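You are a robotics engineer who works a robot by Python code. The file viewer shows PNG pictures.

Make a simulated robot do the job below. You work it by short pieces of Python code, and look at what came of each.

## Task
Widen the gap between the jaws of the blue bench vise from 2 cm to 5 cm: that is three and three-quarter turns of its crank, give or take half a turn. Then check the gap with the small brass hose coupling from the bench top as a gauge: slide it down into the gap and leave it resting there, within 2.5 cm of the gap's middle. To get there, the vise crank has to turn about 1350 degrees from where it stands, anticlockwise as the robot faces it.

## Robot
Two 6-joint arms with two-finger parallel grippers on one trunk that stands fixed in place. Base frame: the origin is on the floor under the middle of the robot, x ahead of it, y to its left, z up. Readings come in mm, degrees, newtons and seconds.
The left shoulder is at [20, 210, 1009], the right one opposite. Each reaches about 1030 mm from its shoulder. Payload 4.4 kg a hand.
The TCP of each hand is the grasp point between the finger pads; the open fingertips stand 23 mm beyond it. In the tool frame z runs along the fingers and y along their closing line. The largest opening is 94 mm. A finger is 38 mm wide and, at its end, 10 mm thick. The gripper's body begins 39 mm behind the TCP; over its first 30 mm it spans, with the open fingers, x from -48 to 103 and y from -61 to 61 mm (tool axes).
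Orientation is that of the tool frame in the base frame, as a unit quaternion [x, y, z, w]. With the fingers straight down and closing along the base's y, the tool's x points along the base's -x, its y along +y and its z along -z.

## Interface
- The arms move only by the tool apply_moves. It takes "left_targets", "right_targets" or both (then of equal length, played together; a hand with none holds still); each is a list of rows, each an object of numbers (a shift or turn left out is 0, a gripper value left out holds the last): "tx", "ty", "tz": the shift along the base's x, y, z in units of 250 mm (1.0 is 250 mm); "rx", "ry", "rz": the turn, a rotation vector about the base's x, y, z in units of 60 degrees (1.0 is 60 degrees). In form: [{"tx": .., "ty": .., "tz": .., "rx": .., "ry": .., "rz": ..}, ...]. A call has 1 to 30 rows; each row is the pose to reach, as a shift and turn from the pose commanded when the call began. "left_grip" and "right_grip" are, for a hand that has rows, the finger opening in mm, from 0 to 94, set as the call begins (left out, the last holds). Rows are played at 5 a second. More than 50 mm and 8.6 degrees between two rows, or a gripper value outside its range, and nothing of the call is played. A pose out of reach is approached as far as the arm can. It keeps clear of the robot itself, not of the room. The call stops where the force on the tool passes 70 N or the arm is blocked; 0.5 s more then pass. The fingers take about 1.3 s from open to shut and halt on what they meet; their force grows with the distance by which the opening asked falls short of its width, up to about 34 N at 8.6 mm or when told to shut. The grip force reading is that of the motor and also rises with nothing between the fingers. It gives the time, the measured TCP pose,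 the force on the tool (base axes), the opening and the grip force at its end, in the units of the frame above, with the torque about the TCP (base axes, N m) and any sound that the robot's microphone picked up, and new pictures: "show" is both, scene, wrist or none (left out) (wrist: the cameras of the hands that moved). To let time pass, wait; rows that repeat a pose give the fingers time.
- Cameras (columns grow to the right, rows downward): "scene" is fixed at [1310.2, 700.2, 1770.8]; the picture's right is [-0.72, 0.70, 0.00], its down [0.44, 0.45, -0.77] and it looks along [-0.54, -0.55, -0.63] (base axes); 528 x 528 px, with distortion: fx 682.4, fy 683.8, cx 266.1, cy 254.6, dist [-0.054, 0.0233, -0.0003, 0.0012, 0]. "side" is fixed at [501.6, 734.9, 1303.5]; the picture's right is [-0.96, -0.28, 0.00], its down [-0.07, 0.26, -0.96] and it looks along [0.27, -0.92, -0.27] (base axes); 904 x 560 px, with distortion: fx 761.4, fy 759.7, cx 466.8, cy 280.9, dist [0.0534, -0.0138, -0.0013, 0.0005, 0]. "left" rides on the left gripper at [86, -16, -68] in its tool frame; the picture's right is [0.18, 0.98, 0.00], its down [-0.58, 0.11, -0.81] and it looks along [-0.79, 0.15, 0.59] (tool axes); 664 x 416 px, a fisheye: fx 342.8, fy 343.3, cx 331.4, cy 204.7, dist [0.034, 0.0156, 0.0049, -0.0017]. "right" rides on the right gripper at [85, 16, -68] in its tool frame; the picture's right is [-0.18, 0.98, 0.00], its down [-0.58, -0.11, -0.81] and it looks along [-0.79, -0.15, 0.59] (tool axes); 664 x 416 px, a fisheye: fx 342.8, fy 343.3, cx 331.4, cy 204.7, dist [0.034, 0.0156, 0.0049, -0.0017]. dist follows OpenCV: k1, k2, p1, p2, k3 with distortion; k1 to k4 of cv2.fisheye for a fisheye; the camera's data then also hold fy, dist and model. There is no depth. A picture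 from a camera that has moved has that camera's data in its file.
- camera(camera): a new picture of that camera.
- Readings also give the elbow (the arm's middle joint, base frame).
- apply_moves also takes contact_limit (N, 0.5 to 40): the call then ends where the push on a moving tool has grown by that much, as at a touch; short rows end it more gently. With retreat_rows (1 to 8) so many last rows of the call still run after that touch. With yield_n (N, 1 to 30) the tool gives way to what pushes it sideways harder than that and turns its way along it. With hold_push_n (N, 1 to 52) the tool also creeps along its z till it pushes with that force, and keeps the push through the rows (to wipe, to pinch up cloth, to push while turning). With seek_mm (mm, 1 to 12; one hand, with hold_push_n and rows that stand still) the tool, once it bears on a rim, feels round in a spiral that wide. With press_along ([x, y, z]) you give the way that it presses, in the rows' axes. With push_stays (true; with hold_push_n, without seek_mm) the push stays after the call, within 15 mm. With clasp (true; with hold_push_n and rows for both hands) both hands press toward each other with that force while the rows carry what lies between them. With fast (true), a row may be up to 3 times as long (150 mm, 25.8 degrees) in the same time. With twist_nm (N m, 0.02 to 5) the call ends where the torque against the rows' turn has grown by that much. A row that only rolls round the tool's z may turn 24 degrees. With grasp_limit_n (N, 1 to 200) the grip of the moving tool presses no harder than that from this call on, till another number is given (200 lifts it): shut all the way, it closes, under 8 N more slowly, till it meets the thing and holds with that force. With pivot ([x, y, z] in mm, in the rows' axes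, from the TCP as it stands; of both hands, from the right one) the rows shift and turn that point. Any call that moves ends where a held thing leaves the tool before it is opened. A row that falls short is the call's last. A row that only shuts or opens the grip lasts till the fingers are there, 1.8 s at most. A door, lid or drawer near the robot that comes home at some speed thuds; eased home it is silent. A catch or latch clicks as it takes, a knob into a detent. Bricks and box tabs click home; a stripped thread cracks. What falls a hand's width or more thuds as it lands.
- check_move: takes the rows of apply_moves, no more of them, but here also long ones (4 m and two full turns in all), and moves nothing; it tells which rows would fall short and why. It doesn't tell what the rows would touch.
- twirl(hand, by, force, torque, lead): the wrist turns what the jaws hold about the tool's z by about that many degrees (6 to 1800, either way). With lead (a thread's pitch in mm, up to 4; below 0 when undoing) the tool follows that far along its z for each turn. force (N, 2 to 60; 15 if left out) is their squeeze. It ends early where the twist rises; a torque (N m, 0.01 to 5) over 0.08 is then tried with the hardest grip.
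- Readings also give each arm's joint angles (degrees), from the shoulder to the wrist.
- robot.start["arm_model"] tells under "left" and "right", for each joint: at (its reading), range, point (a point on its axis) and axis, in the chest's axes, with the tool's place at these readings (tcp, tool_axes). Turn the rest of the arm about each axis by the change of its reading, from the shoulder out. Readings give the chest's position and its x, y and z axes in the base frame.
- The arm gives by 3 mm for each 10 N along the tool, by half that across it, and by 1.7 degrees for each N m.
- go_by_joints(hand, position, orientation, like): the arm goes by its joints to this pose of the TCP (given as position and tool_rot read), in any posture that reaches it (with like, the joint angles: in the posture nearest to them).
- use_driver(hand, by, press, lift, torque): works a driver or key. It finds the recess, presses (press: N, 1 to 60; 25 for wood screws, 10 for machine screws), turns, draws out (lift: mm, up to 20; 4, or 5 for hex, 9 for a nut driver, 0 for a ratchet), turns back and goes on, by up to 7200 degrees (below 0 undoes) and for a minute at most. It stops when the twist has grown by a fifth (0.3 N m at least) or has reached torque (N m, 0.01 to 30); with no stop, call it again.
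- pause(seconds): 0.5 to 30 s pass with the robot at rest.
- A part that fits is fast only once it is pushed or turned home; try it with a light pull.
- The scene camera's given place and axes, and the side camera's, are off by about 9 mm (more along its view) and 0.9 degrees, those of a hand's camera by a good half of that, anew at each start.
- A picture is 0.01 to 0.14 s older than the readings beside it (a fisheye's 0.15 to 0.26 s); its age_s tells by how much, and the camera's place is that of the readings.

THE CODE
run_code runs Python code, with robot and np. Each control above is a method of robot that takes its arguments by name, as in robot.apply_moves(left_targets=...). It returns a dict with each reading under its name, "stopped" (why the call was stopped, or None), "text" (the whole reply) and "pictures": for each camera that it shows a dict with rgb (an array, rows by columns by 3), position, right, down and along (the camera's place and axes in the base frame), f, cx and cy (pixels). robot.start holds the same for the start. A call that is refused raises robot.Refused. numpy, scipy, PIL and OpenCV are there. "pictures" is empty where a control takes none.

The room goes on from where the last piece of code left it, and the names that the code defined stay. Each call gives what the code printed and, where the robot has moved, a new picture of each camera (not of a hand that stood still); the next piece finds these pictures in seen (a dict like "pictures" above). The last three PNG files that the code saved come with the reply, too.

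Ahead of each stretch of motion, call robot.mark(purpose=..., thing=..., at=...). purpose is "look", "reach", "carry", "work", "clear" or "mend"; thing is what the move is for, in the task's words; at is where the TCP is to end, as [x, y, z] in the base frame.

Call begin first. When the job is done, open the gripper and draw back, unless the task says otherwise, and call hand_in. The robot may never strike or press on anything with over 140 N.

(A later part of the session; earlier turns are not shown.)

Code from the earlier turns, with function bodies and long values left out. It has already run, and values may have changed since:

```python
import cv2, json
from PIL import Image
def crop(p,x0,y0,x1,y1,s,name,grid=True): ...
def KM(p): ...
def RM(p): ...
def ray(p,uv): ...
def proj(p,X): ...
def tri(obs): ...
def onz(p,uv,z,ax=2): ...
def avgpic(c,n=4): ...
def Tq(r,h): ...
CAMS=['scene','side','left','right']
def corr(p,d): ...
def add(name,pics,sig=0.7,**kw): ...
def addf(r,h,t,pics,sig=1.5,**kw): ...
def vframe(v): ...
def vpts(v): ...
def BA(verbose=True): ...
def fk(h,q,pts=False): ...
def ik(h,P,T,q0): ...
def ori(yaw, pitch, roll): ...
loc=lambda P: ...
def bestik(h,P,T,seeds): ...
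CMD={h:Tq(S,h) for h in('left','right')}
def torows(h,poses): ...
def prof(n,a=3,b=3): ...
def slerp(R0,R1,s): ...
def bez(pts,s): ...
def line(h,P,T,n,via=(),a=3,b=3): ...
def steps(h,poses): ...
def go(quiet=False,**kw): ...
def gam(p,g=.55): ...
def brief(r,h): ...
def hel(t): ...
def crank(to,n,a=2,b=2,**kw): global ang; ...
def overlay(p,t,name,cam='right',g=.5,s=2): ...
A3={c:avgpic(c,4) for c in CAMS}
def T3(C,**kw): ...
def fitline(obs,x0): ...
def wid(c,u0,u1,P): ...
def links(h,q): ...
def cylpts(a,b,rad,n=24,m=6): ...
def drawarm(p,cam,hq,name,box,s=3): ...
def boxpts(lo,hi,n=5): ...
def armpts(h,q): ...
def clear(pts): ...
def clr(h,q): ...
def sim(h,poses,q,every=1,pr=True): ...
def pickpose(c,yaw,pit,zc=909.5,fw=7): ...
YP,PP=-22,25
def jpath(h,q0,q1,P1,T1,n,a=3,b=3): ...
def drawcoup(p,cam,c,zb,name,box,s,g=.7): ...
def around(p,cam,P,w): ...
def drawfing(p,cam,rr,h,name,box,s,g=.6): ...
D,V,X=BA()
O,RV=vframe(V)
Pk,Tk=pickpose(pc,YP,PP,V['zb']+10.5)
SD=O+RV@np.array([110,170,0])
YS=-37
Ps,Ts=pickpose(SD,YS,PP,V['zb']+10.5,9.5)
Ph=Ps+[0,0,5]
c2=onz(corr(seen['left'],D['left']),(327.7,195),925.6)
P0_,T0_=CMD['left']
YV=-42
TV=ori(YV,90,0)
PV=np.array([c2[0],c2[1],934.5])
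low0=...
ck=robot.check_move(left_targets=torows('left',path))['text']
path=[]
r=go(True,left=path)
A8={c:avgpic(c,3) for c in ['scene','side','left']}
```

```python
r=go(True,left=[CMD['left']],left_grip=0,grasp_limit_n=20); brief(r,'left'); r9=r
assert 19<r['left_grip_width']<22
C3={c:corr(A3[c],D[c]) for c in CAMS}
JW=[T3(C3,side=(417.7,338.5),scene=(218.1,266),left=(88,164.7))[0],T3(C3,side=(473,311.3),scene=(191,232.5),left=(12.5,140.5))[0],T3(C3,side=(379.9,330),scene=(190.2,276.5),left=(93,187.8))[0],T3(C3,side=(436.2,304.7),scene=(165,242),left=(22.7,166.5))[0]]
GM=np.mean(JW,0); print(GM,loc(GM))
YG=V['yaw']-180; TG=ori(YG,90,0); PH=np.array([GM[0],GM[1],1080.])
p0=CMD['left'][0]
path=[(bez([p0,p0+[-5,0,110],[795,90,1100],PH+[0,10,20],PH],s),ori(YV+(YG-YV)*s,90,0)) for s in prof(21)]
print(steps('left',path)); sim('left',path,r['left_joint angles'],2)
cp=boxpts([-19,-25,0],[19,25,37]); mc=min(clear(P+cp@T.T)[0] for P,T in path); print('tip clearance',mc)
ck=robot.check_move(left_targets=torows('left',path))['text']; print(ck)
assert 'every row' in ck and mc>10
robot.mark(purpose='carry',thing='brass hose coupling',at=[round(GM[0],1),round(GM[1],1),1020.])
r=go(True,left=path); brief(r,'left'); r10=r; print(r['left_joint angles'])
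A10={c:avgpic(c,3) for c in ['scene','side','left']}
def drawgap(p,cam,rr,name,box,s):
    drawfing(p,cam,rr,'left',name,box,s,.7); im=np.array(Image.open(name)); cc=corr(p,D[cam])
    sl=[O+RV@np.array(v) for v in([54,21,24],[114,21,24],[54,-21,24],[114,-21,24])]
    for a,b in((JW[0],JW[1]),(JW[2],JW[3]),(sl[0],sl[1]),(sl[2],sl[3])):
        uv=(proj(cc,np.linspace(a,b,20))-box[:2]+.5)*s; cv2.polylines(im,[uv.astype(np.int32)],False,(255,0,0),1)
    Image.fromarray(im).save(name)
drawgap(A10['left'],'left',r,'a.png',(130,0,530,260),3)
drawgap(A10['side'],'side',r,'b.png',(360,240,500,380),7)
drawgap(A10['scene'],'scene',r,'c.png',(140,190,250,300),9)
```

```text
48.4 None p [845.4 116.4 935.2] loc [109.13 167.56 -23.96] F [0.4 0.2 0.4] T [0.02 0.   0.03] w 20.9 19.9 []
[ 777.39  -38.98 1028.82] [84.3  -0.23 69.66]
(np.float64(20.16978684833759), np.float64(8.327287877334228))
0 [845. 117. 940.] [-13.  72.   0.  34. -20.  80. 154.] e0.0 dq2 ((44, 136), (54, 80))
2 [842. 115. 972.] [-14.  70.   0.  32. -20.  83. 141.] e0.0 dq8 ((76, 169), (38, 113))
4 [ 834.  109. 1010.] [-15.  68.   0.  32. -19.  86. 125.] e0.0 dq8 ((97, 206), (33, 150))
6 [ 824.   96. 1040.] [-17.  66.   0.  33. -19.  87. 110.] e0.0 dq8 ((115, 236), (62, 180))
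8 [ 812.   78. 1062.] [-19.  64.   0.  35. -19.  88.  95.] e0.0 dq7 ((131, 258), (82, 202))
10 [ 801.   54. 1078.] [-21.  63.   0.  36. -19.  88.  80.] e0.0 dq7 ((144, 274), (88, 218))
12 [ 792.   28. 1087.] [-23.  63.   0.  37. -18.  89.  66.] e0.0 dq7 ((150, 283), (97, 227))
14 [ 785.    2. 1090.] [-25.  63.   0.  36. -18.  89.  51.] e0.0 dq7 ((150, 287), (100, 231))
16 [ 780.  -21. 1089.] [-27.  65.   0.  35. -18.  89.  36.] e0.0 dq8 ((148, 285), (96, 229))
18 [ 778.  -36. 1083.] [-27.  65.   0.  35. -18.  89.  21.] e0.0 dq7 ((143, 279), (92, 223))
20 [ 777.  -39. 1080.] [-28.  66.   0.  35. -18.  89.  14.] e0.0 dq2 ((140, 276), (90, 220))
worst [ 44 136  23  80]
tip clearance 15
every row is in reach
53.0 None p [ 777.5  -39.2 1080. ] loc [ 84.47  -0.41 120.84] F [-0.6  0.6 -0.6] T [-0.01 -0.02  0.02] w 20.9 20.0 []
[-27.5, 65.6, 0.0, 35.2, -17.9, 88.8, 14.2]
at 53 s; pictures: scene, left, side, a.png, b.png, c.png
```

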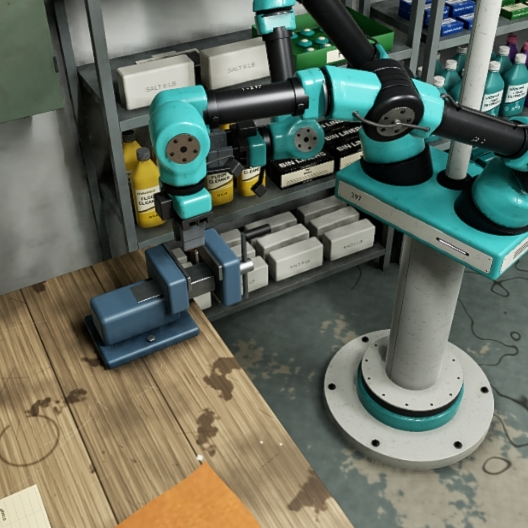

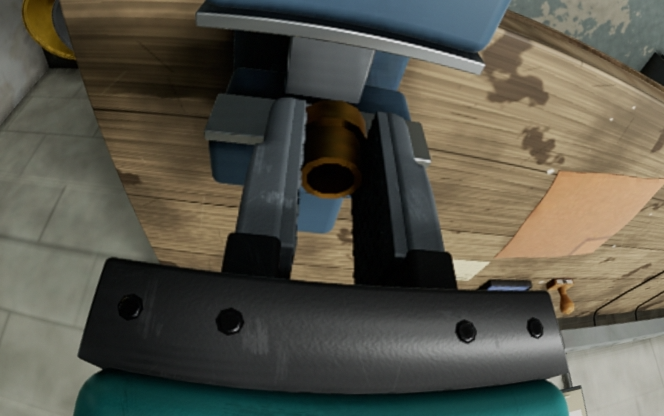

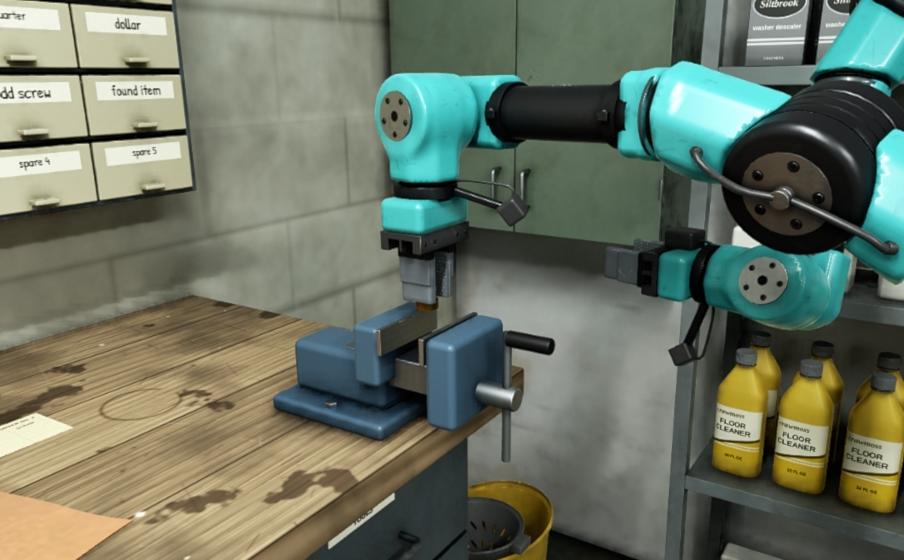

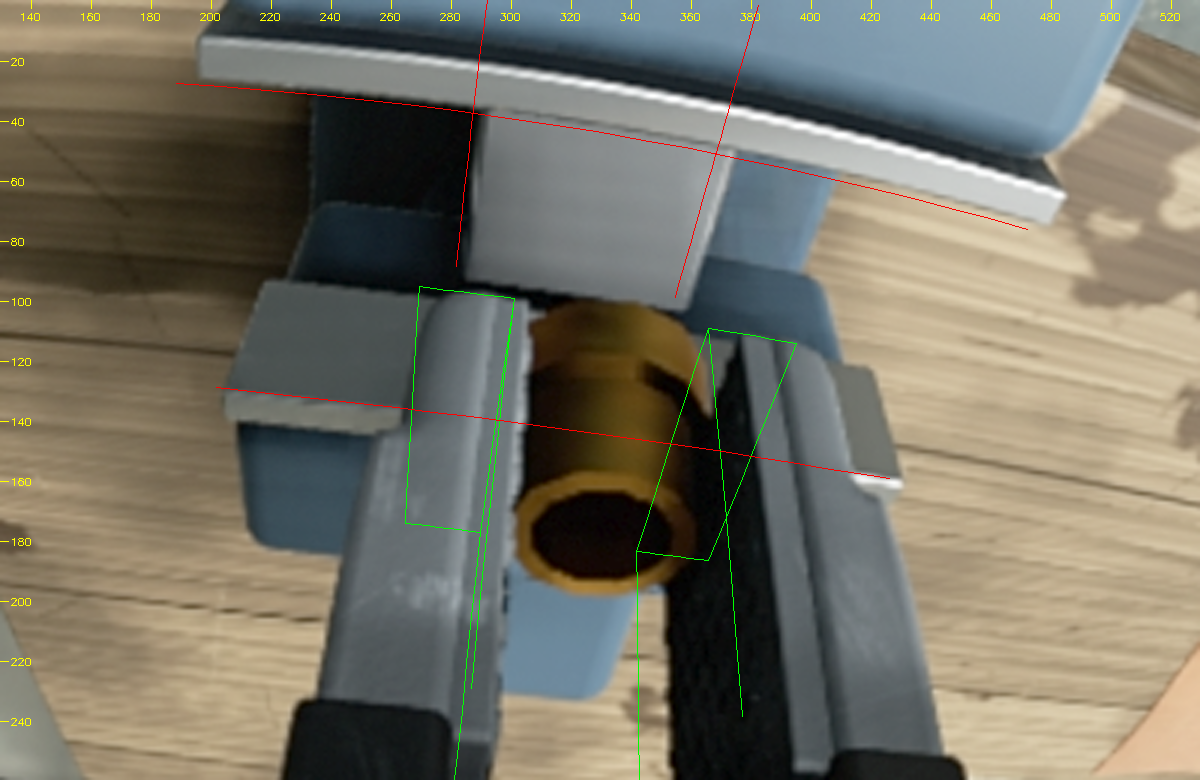

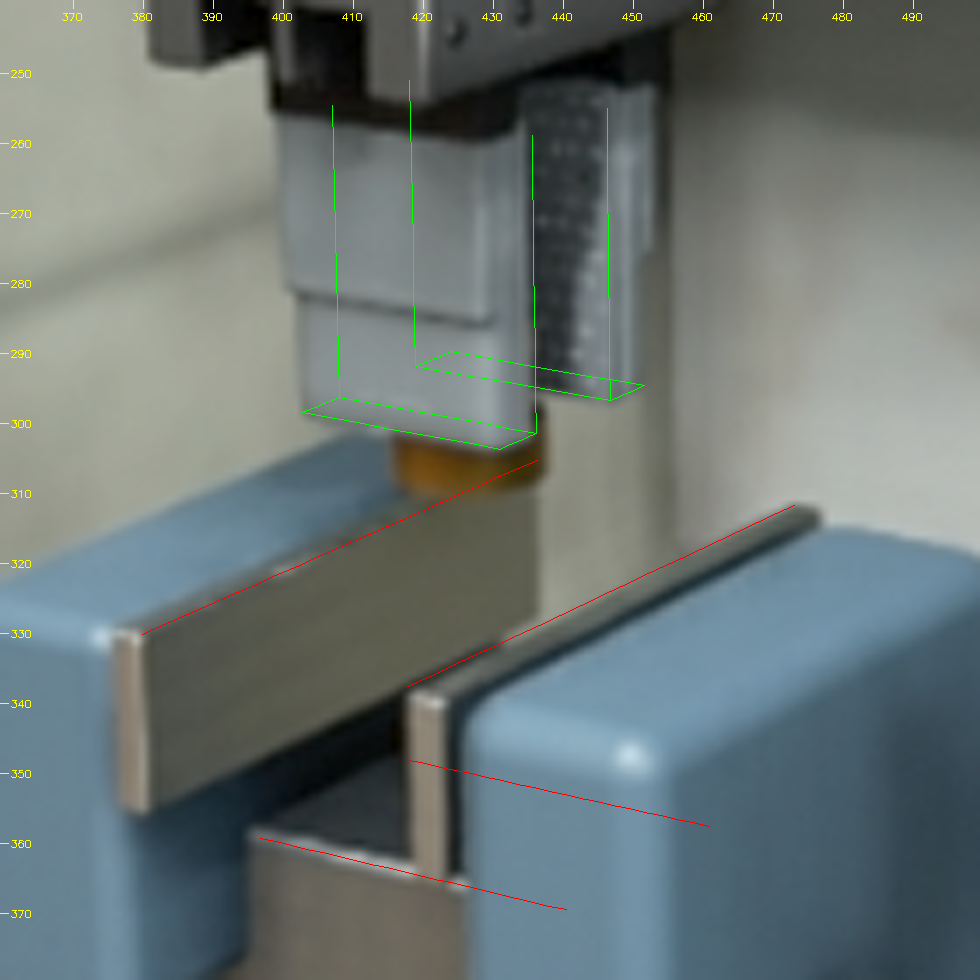

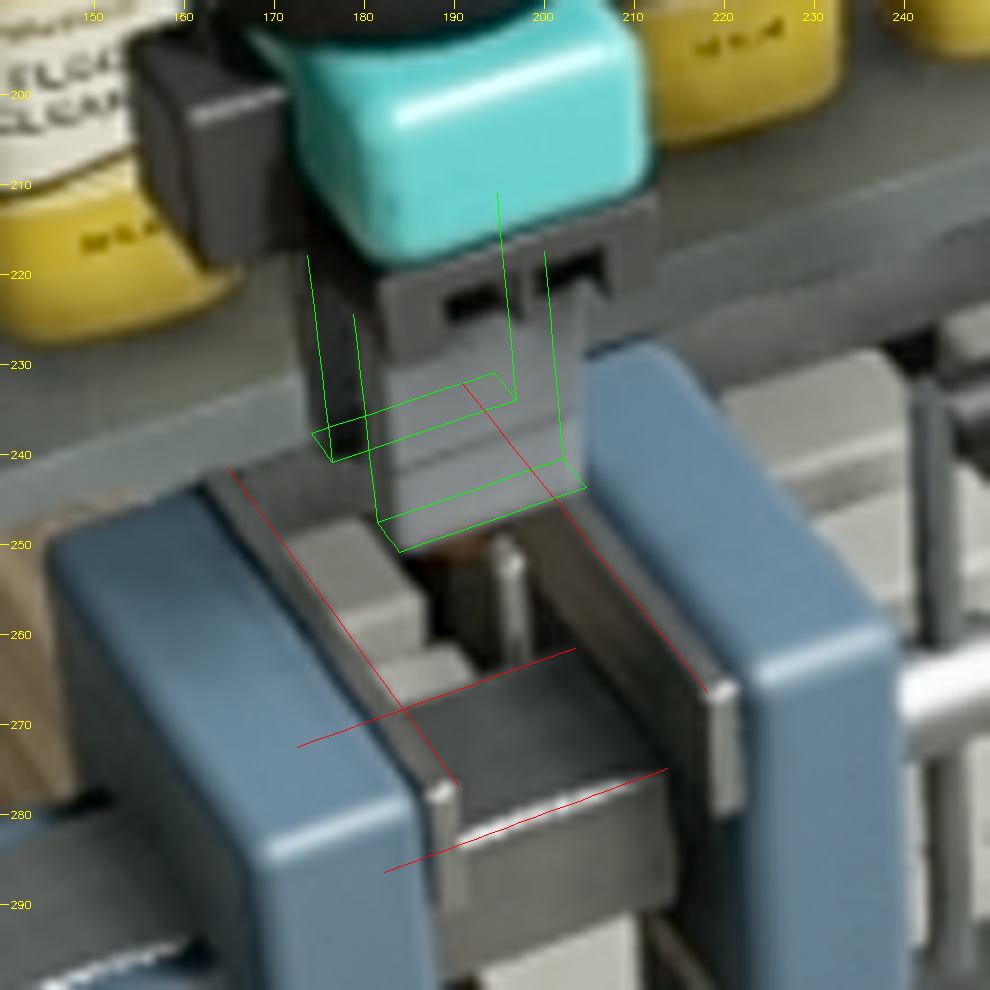

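```python
robot.mark(purpose='carry',thing='brass hose coupling',at=[round(GM[0],1),round(GM[1],1),1020.])
r=go(True,left=line('left',np.r_[GM[:2],1026.],TG,6,a=2,b=2)); brief(r,'left')
if not r['stopped'] and np.linalg.norm(r['left_ft_force'])<3:
    r=go(True,left=[(np.r_[GM[:2],z],TG) for z in(1024,1022.5,1021,1020,1019,1018,1017,1016)],contact_limit=2.5); brief(r,'left')
crop(gam(avgpic('side',2),.7),360,270,500,400,7,'a.png')
```

```text
54.5 None p [ 776.6  -38.2 1025. ] loc [83.33  0.32 65.84] F [-0.3 -0.8  0.5] T [-0.02  0.01  0.  ] w 20.9 19.6 []
56.3 stopped in row 6 (left hand): the force on the tool changed by as much as was asked; the commanded pose now lies on the row's line, as far along as the tool got p [ 776.5  -39.9 1020. ] loc [83.68 -1.35 60.84] F [-0.2 -0.6  0.3] T [ 0.02 -0.01  0.04] w 20.9 19.3 []
at 56 s; pictures: scene, left, side, a.png
```

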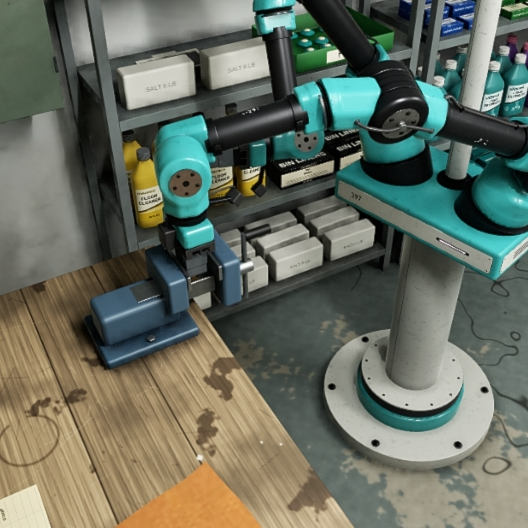

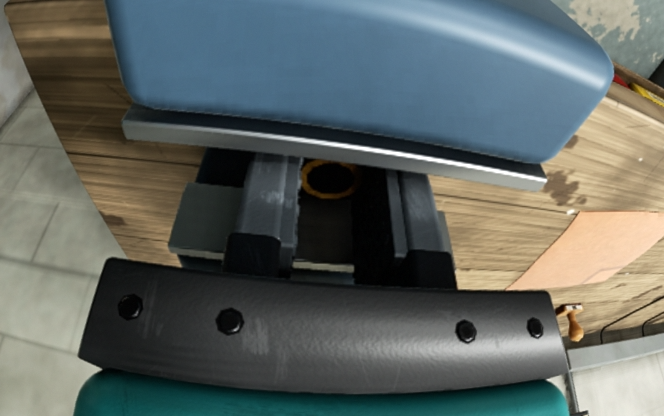

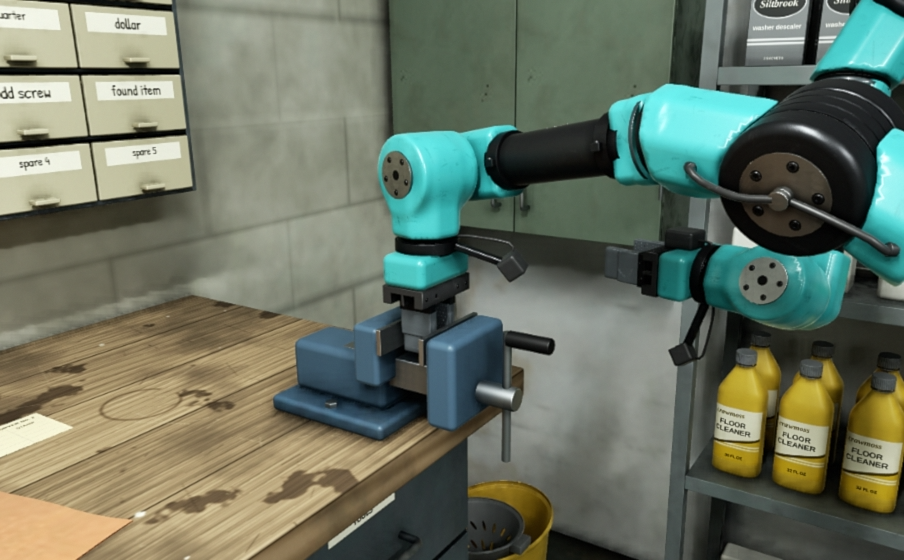

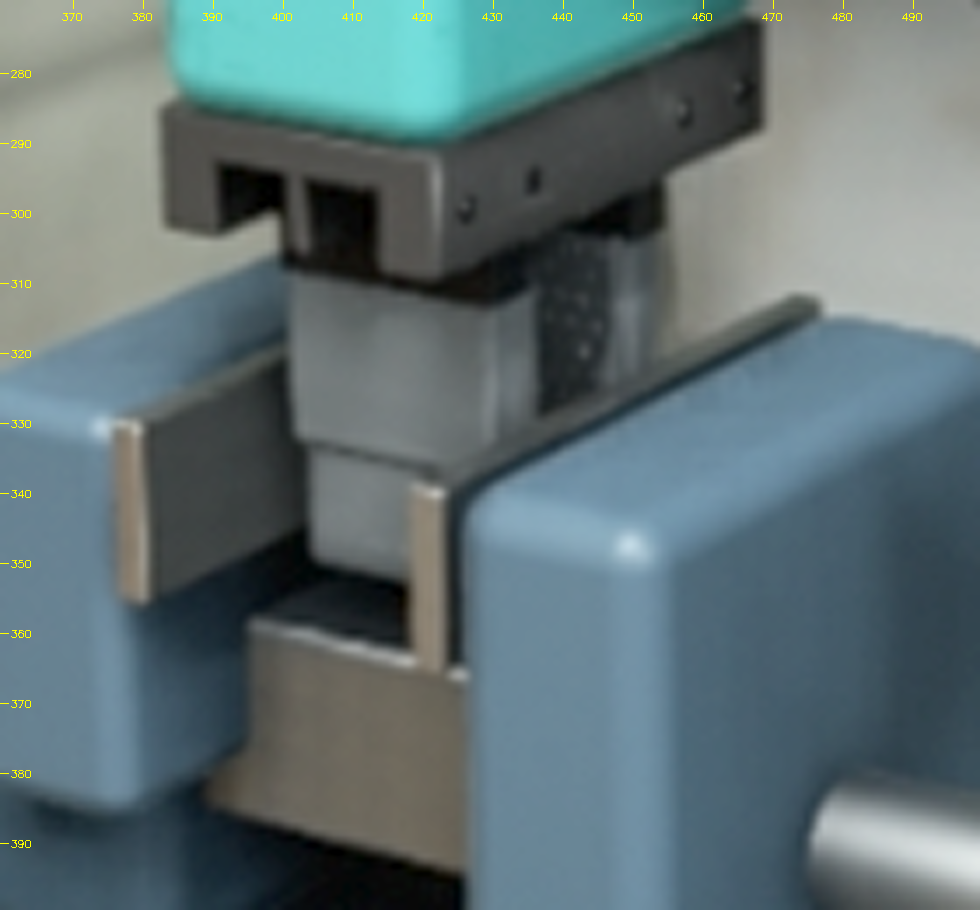

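```python
p0,T0_=CMD['left']; PE=np.array([690,100,1165.])
up=[(p0+[0,0,dz],T0_) for dz in(5,16,31,48)]
p1=up[-1][0]
path=up+[(bez([p1,p1+[0,0,55],PE+[45,-70,-5],PE],s),T0_) for s in prof(9,0,3)]
print(steps('left',path)); sim('left',path,r['left_joint angles'],pr=False)
ck=robot.check_move(left_targets=torows('left',path))['text']; print(ck); assert 'every row' in ck
robot.mark(purpose='clear',thing='brass hose coupling',at=PE.tolist())
r=go(True,left=[CMD['left']],left_grip=46); brief(r,'left')
r=go(left=path)
A11={c:avgpic(c,3) for c in ['scene','side','left']}; C11={c:corr(A11[c],D[c]) for c in A11}
cg=np.r_[GM[:2],1009.5]
drawcoup(A11['scene'],'scene',cg,983.4,'a.png',(145,220,275,320),8)
drawcoup(A11['side'],'side',cg,983.4,'b.png',(360,295,490,405),8)
drawcoup(A11['left'],'left',cg,983.4,'c.png',around(A11['left'],'left',cg,80),6)
```

```text
(np.float64(30.65774368750604), np.float64(0.0))
worst [ 86 221  35 165]
every row is in reach
57.1 None p [ 776.5  -39.9 1019.9] loc [83.68 -1.35 60.74] F [-0.4 -0.7  0.7] T [ 0.   -0.02  0.  ] w 46.1 0.1 []
t: 60.2
left_position: [690.1, 101.4, 1165.1]
left_tool_rot: [0.133, 0.991, 0.002, 0.0]
left_ft_force: [0.4, 0.1, -0.1]
left_wrist_torque: [-0.02, 0.05, -0.01]
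left_grip_width: 46.1
left_grip_force: 0.1
left_joint angles: [-23.4, 39.6, 0.0, 69.1, -18.8, 80.1, 12.9]
left_elbow: [321.6, 200.8, 1370.3]
right_position: [564.3, -214.0, 1072.0]
right_tool_rot: [0.181, 0.686, -0.181, 0.681]
right_ft_force: [-0.1, -0.5, -0.8]
right_wrist_torque: [-0.01, 0.03, -0.01]
right_grip_width: 49.5
right_grip_force: 0.1
right_joint angles: [-6.0, 29.5, 0.0, 142.3, -146.2, 92.6, 157.7]
right_elbow: [285.4, -313.9, 1382.6]
left joints allow a turn about the tool's z of: [180.0, -160.0]
chest position: [0.5, -0.1, 1008.5]
chest axes: [[1.0, 0.0, 0.0], [0.0, 1.0, 0.0], [0.0, 0.0, 1.0]]
at 60 s; pictures: scene, left, side, a.png, b.png, c.png
```

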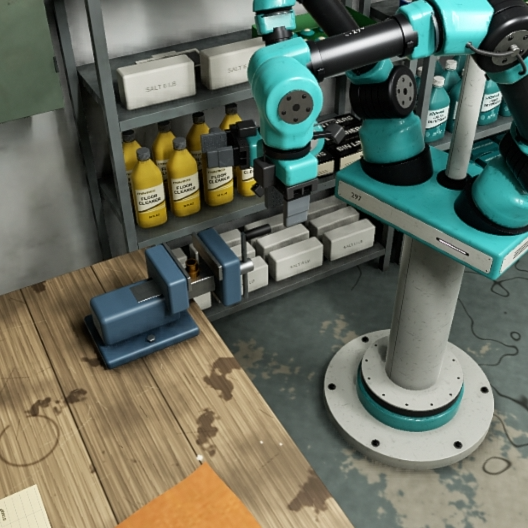

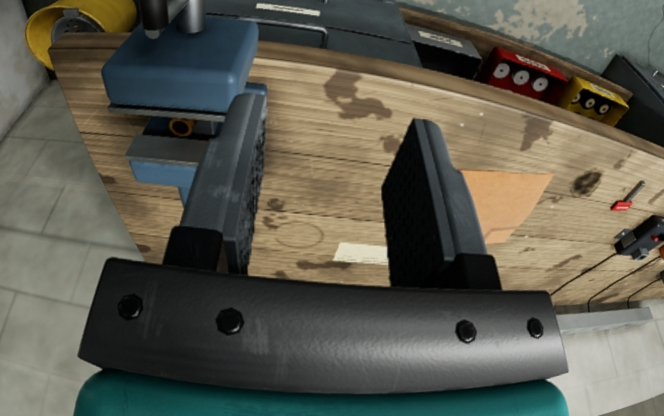

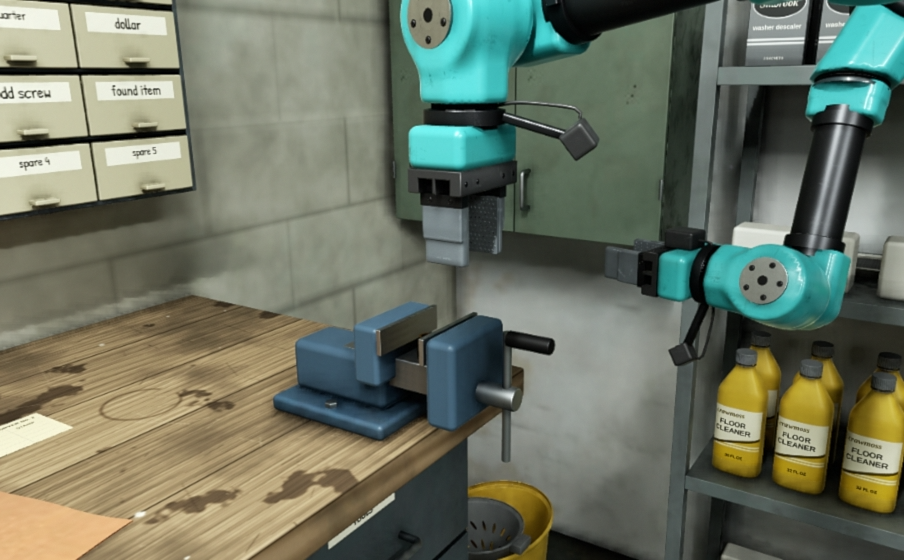

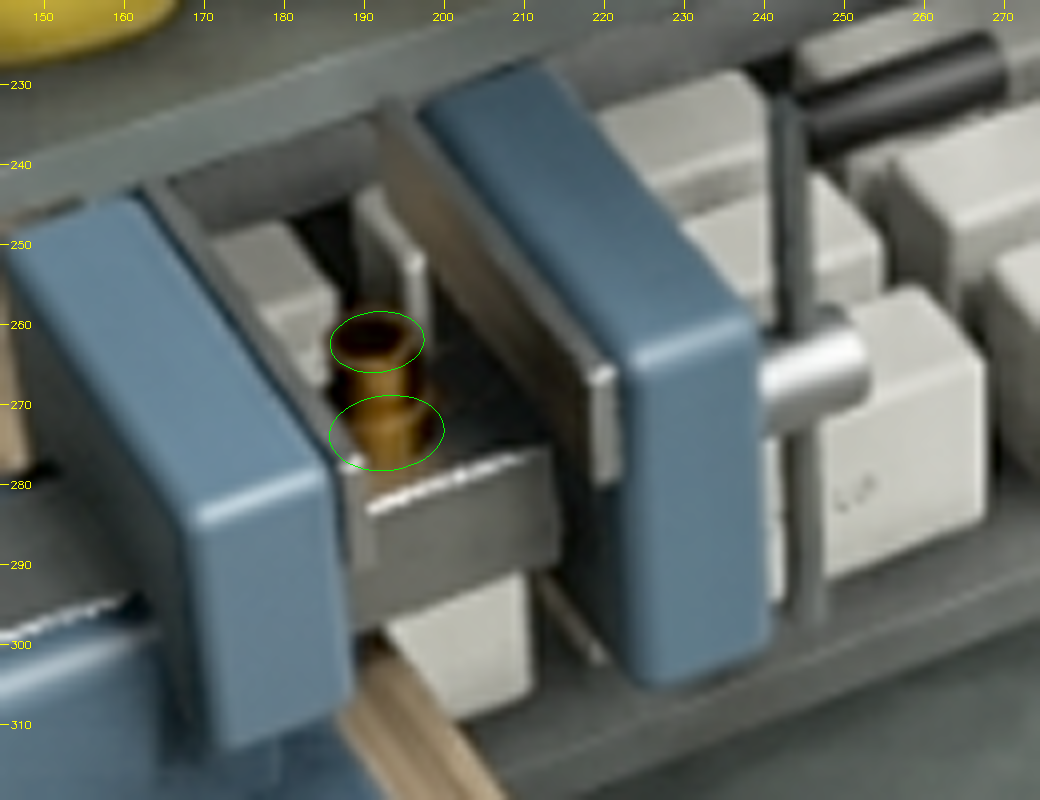

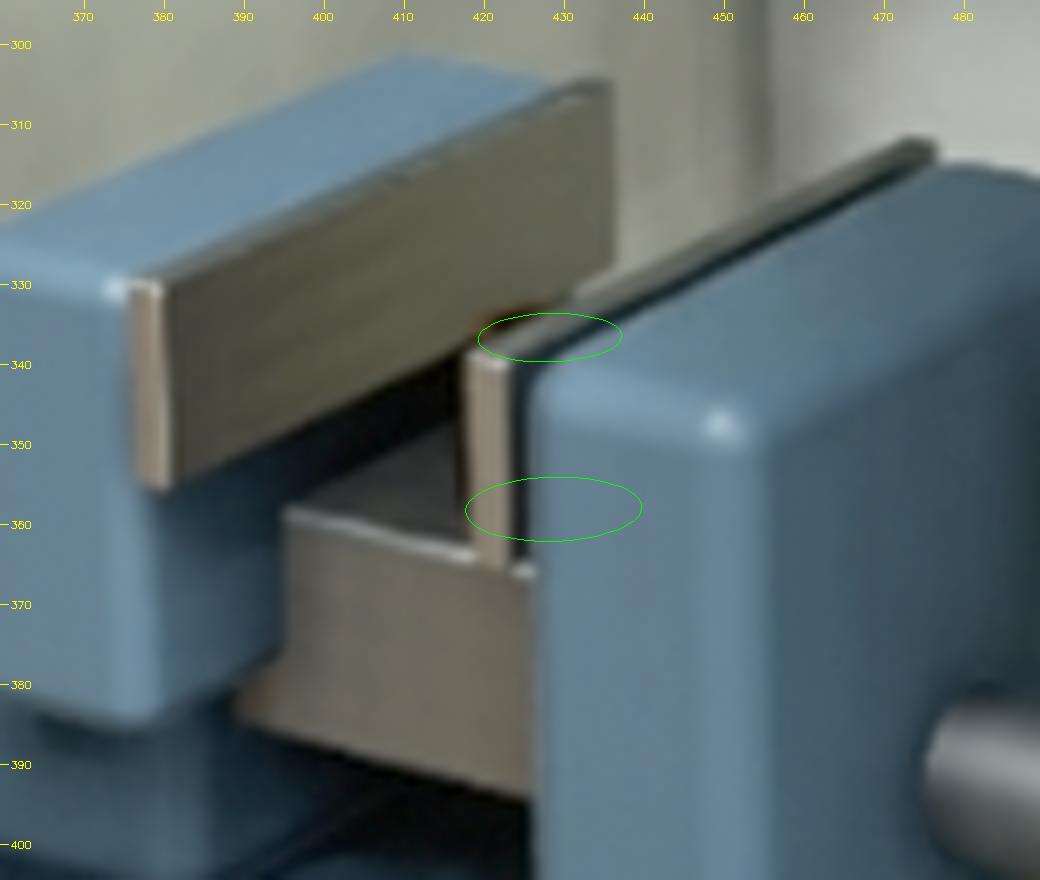

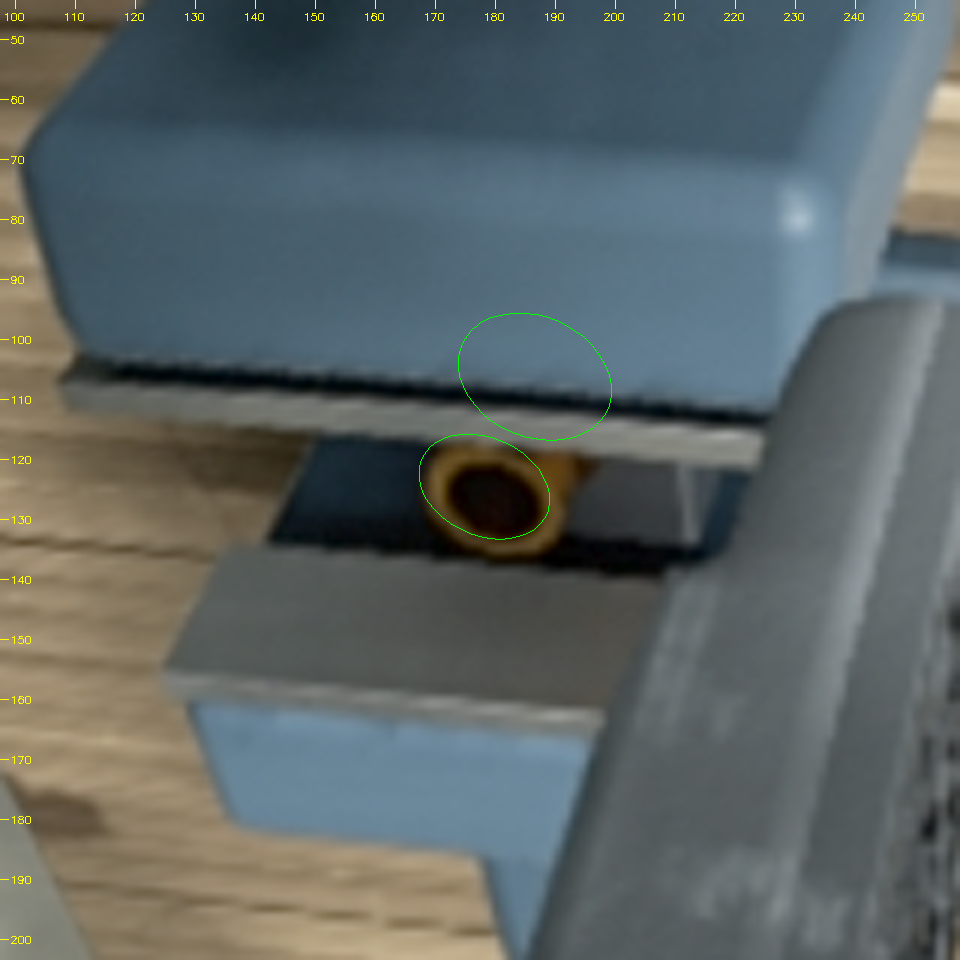

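Request:
hand_in()

```text
Handed in.
```

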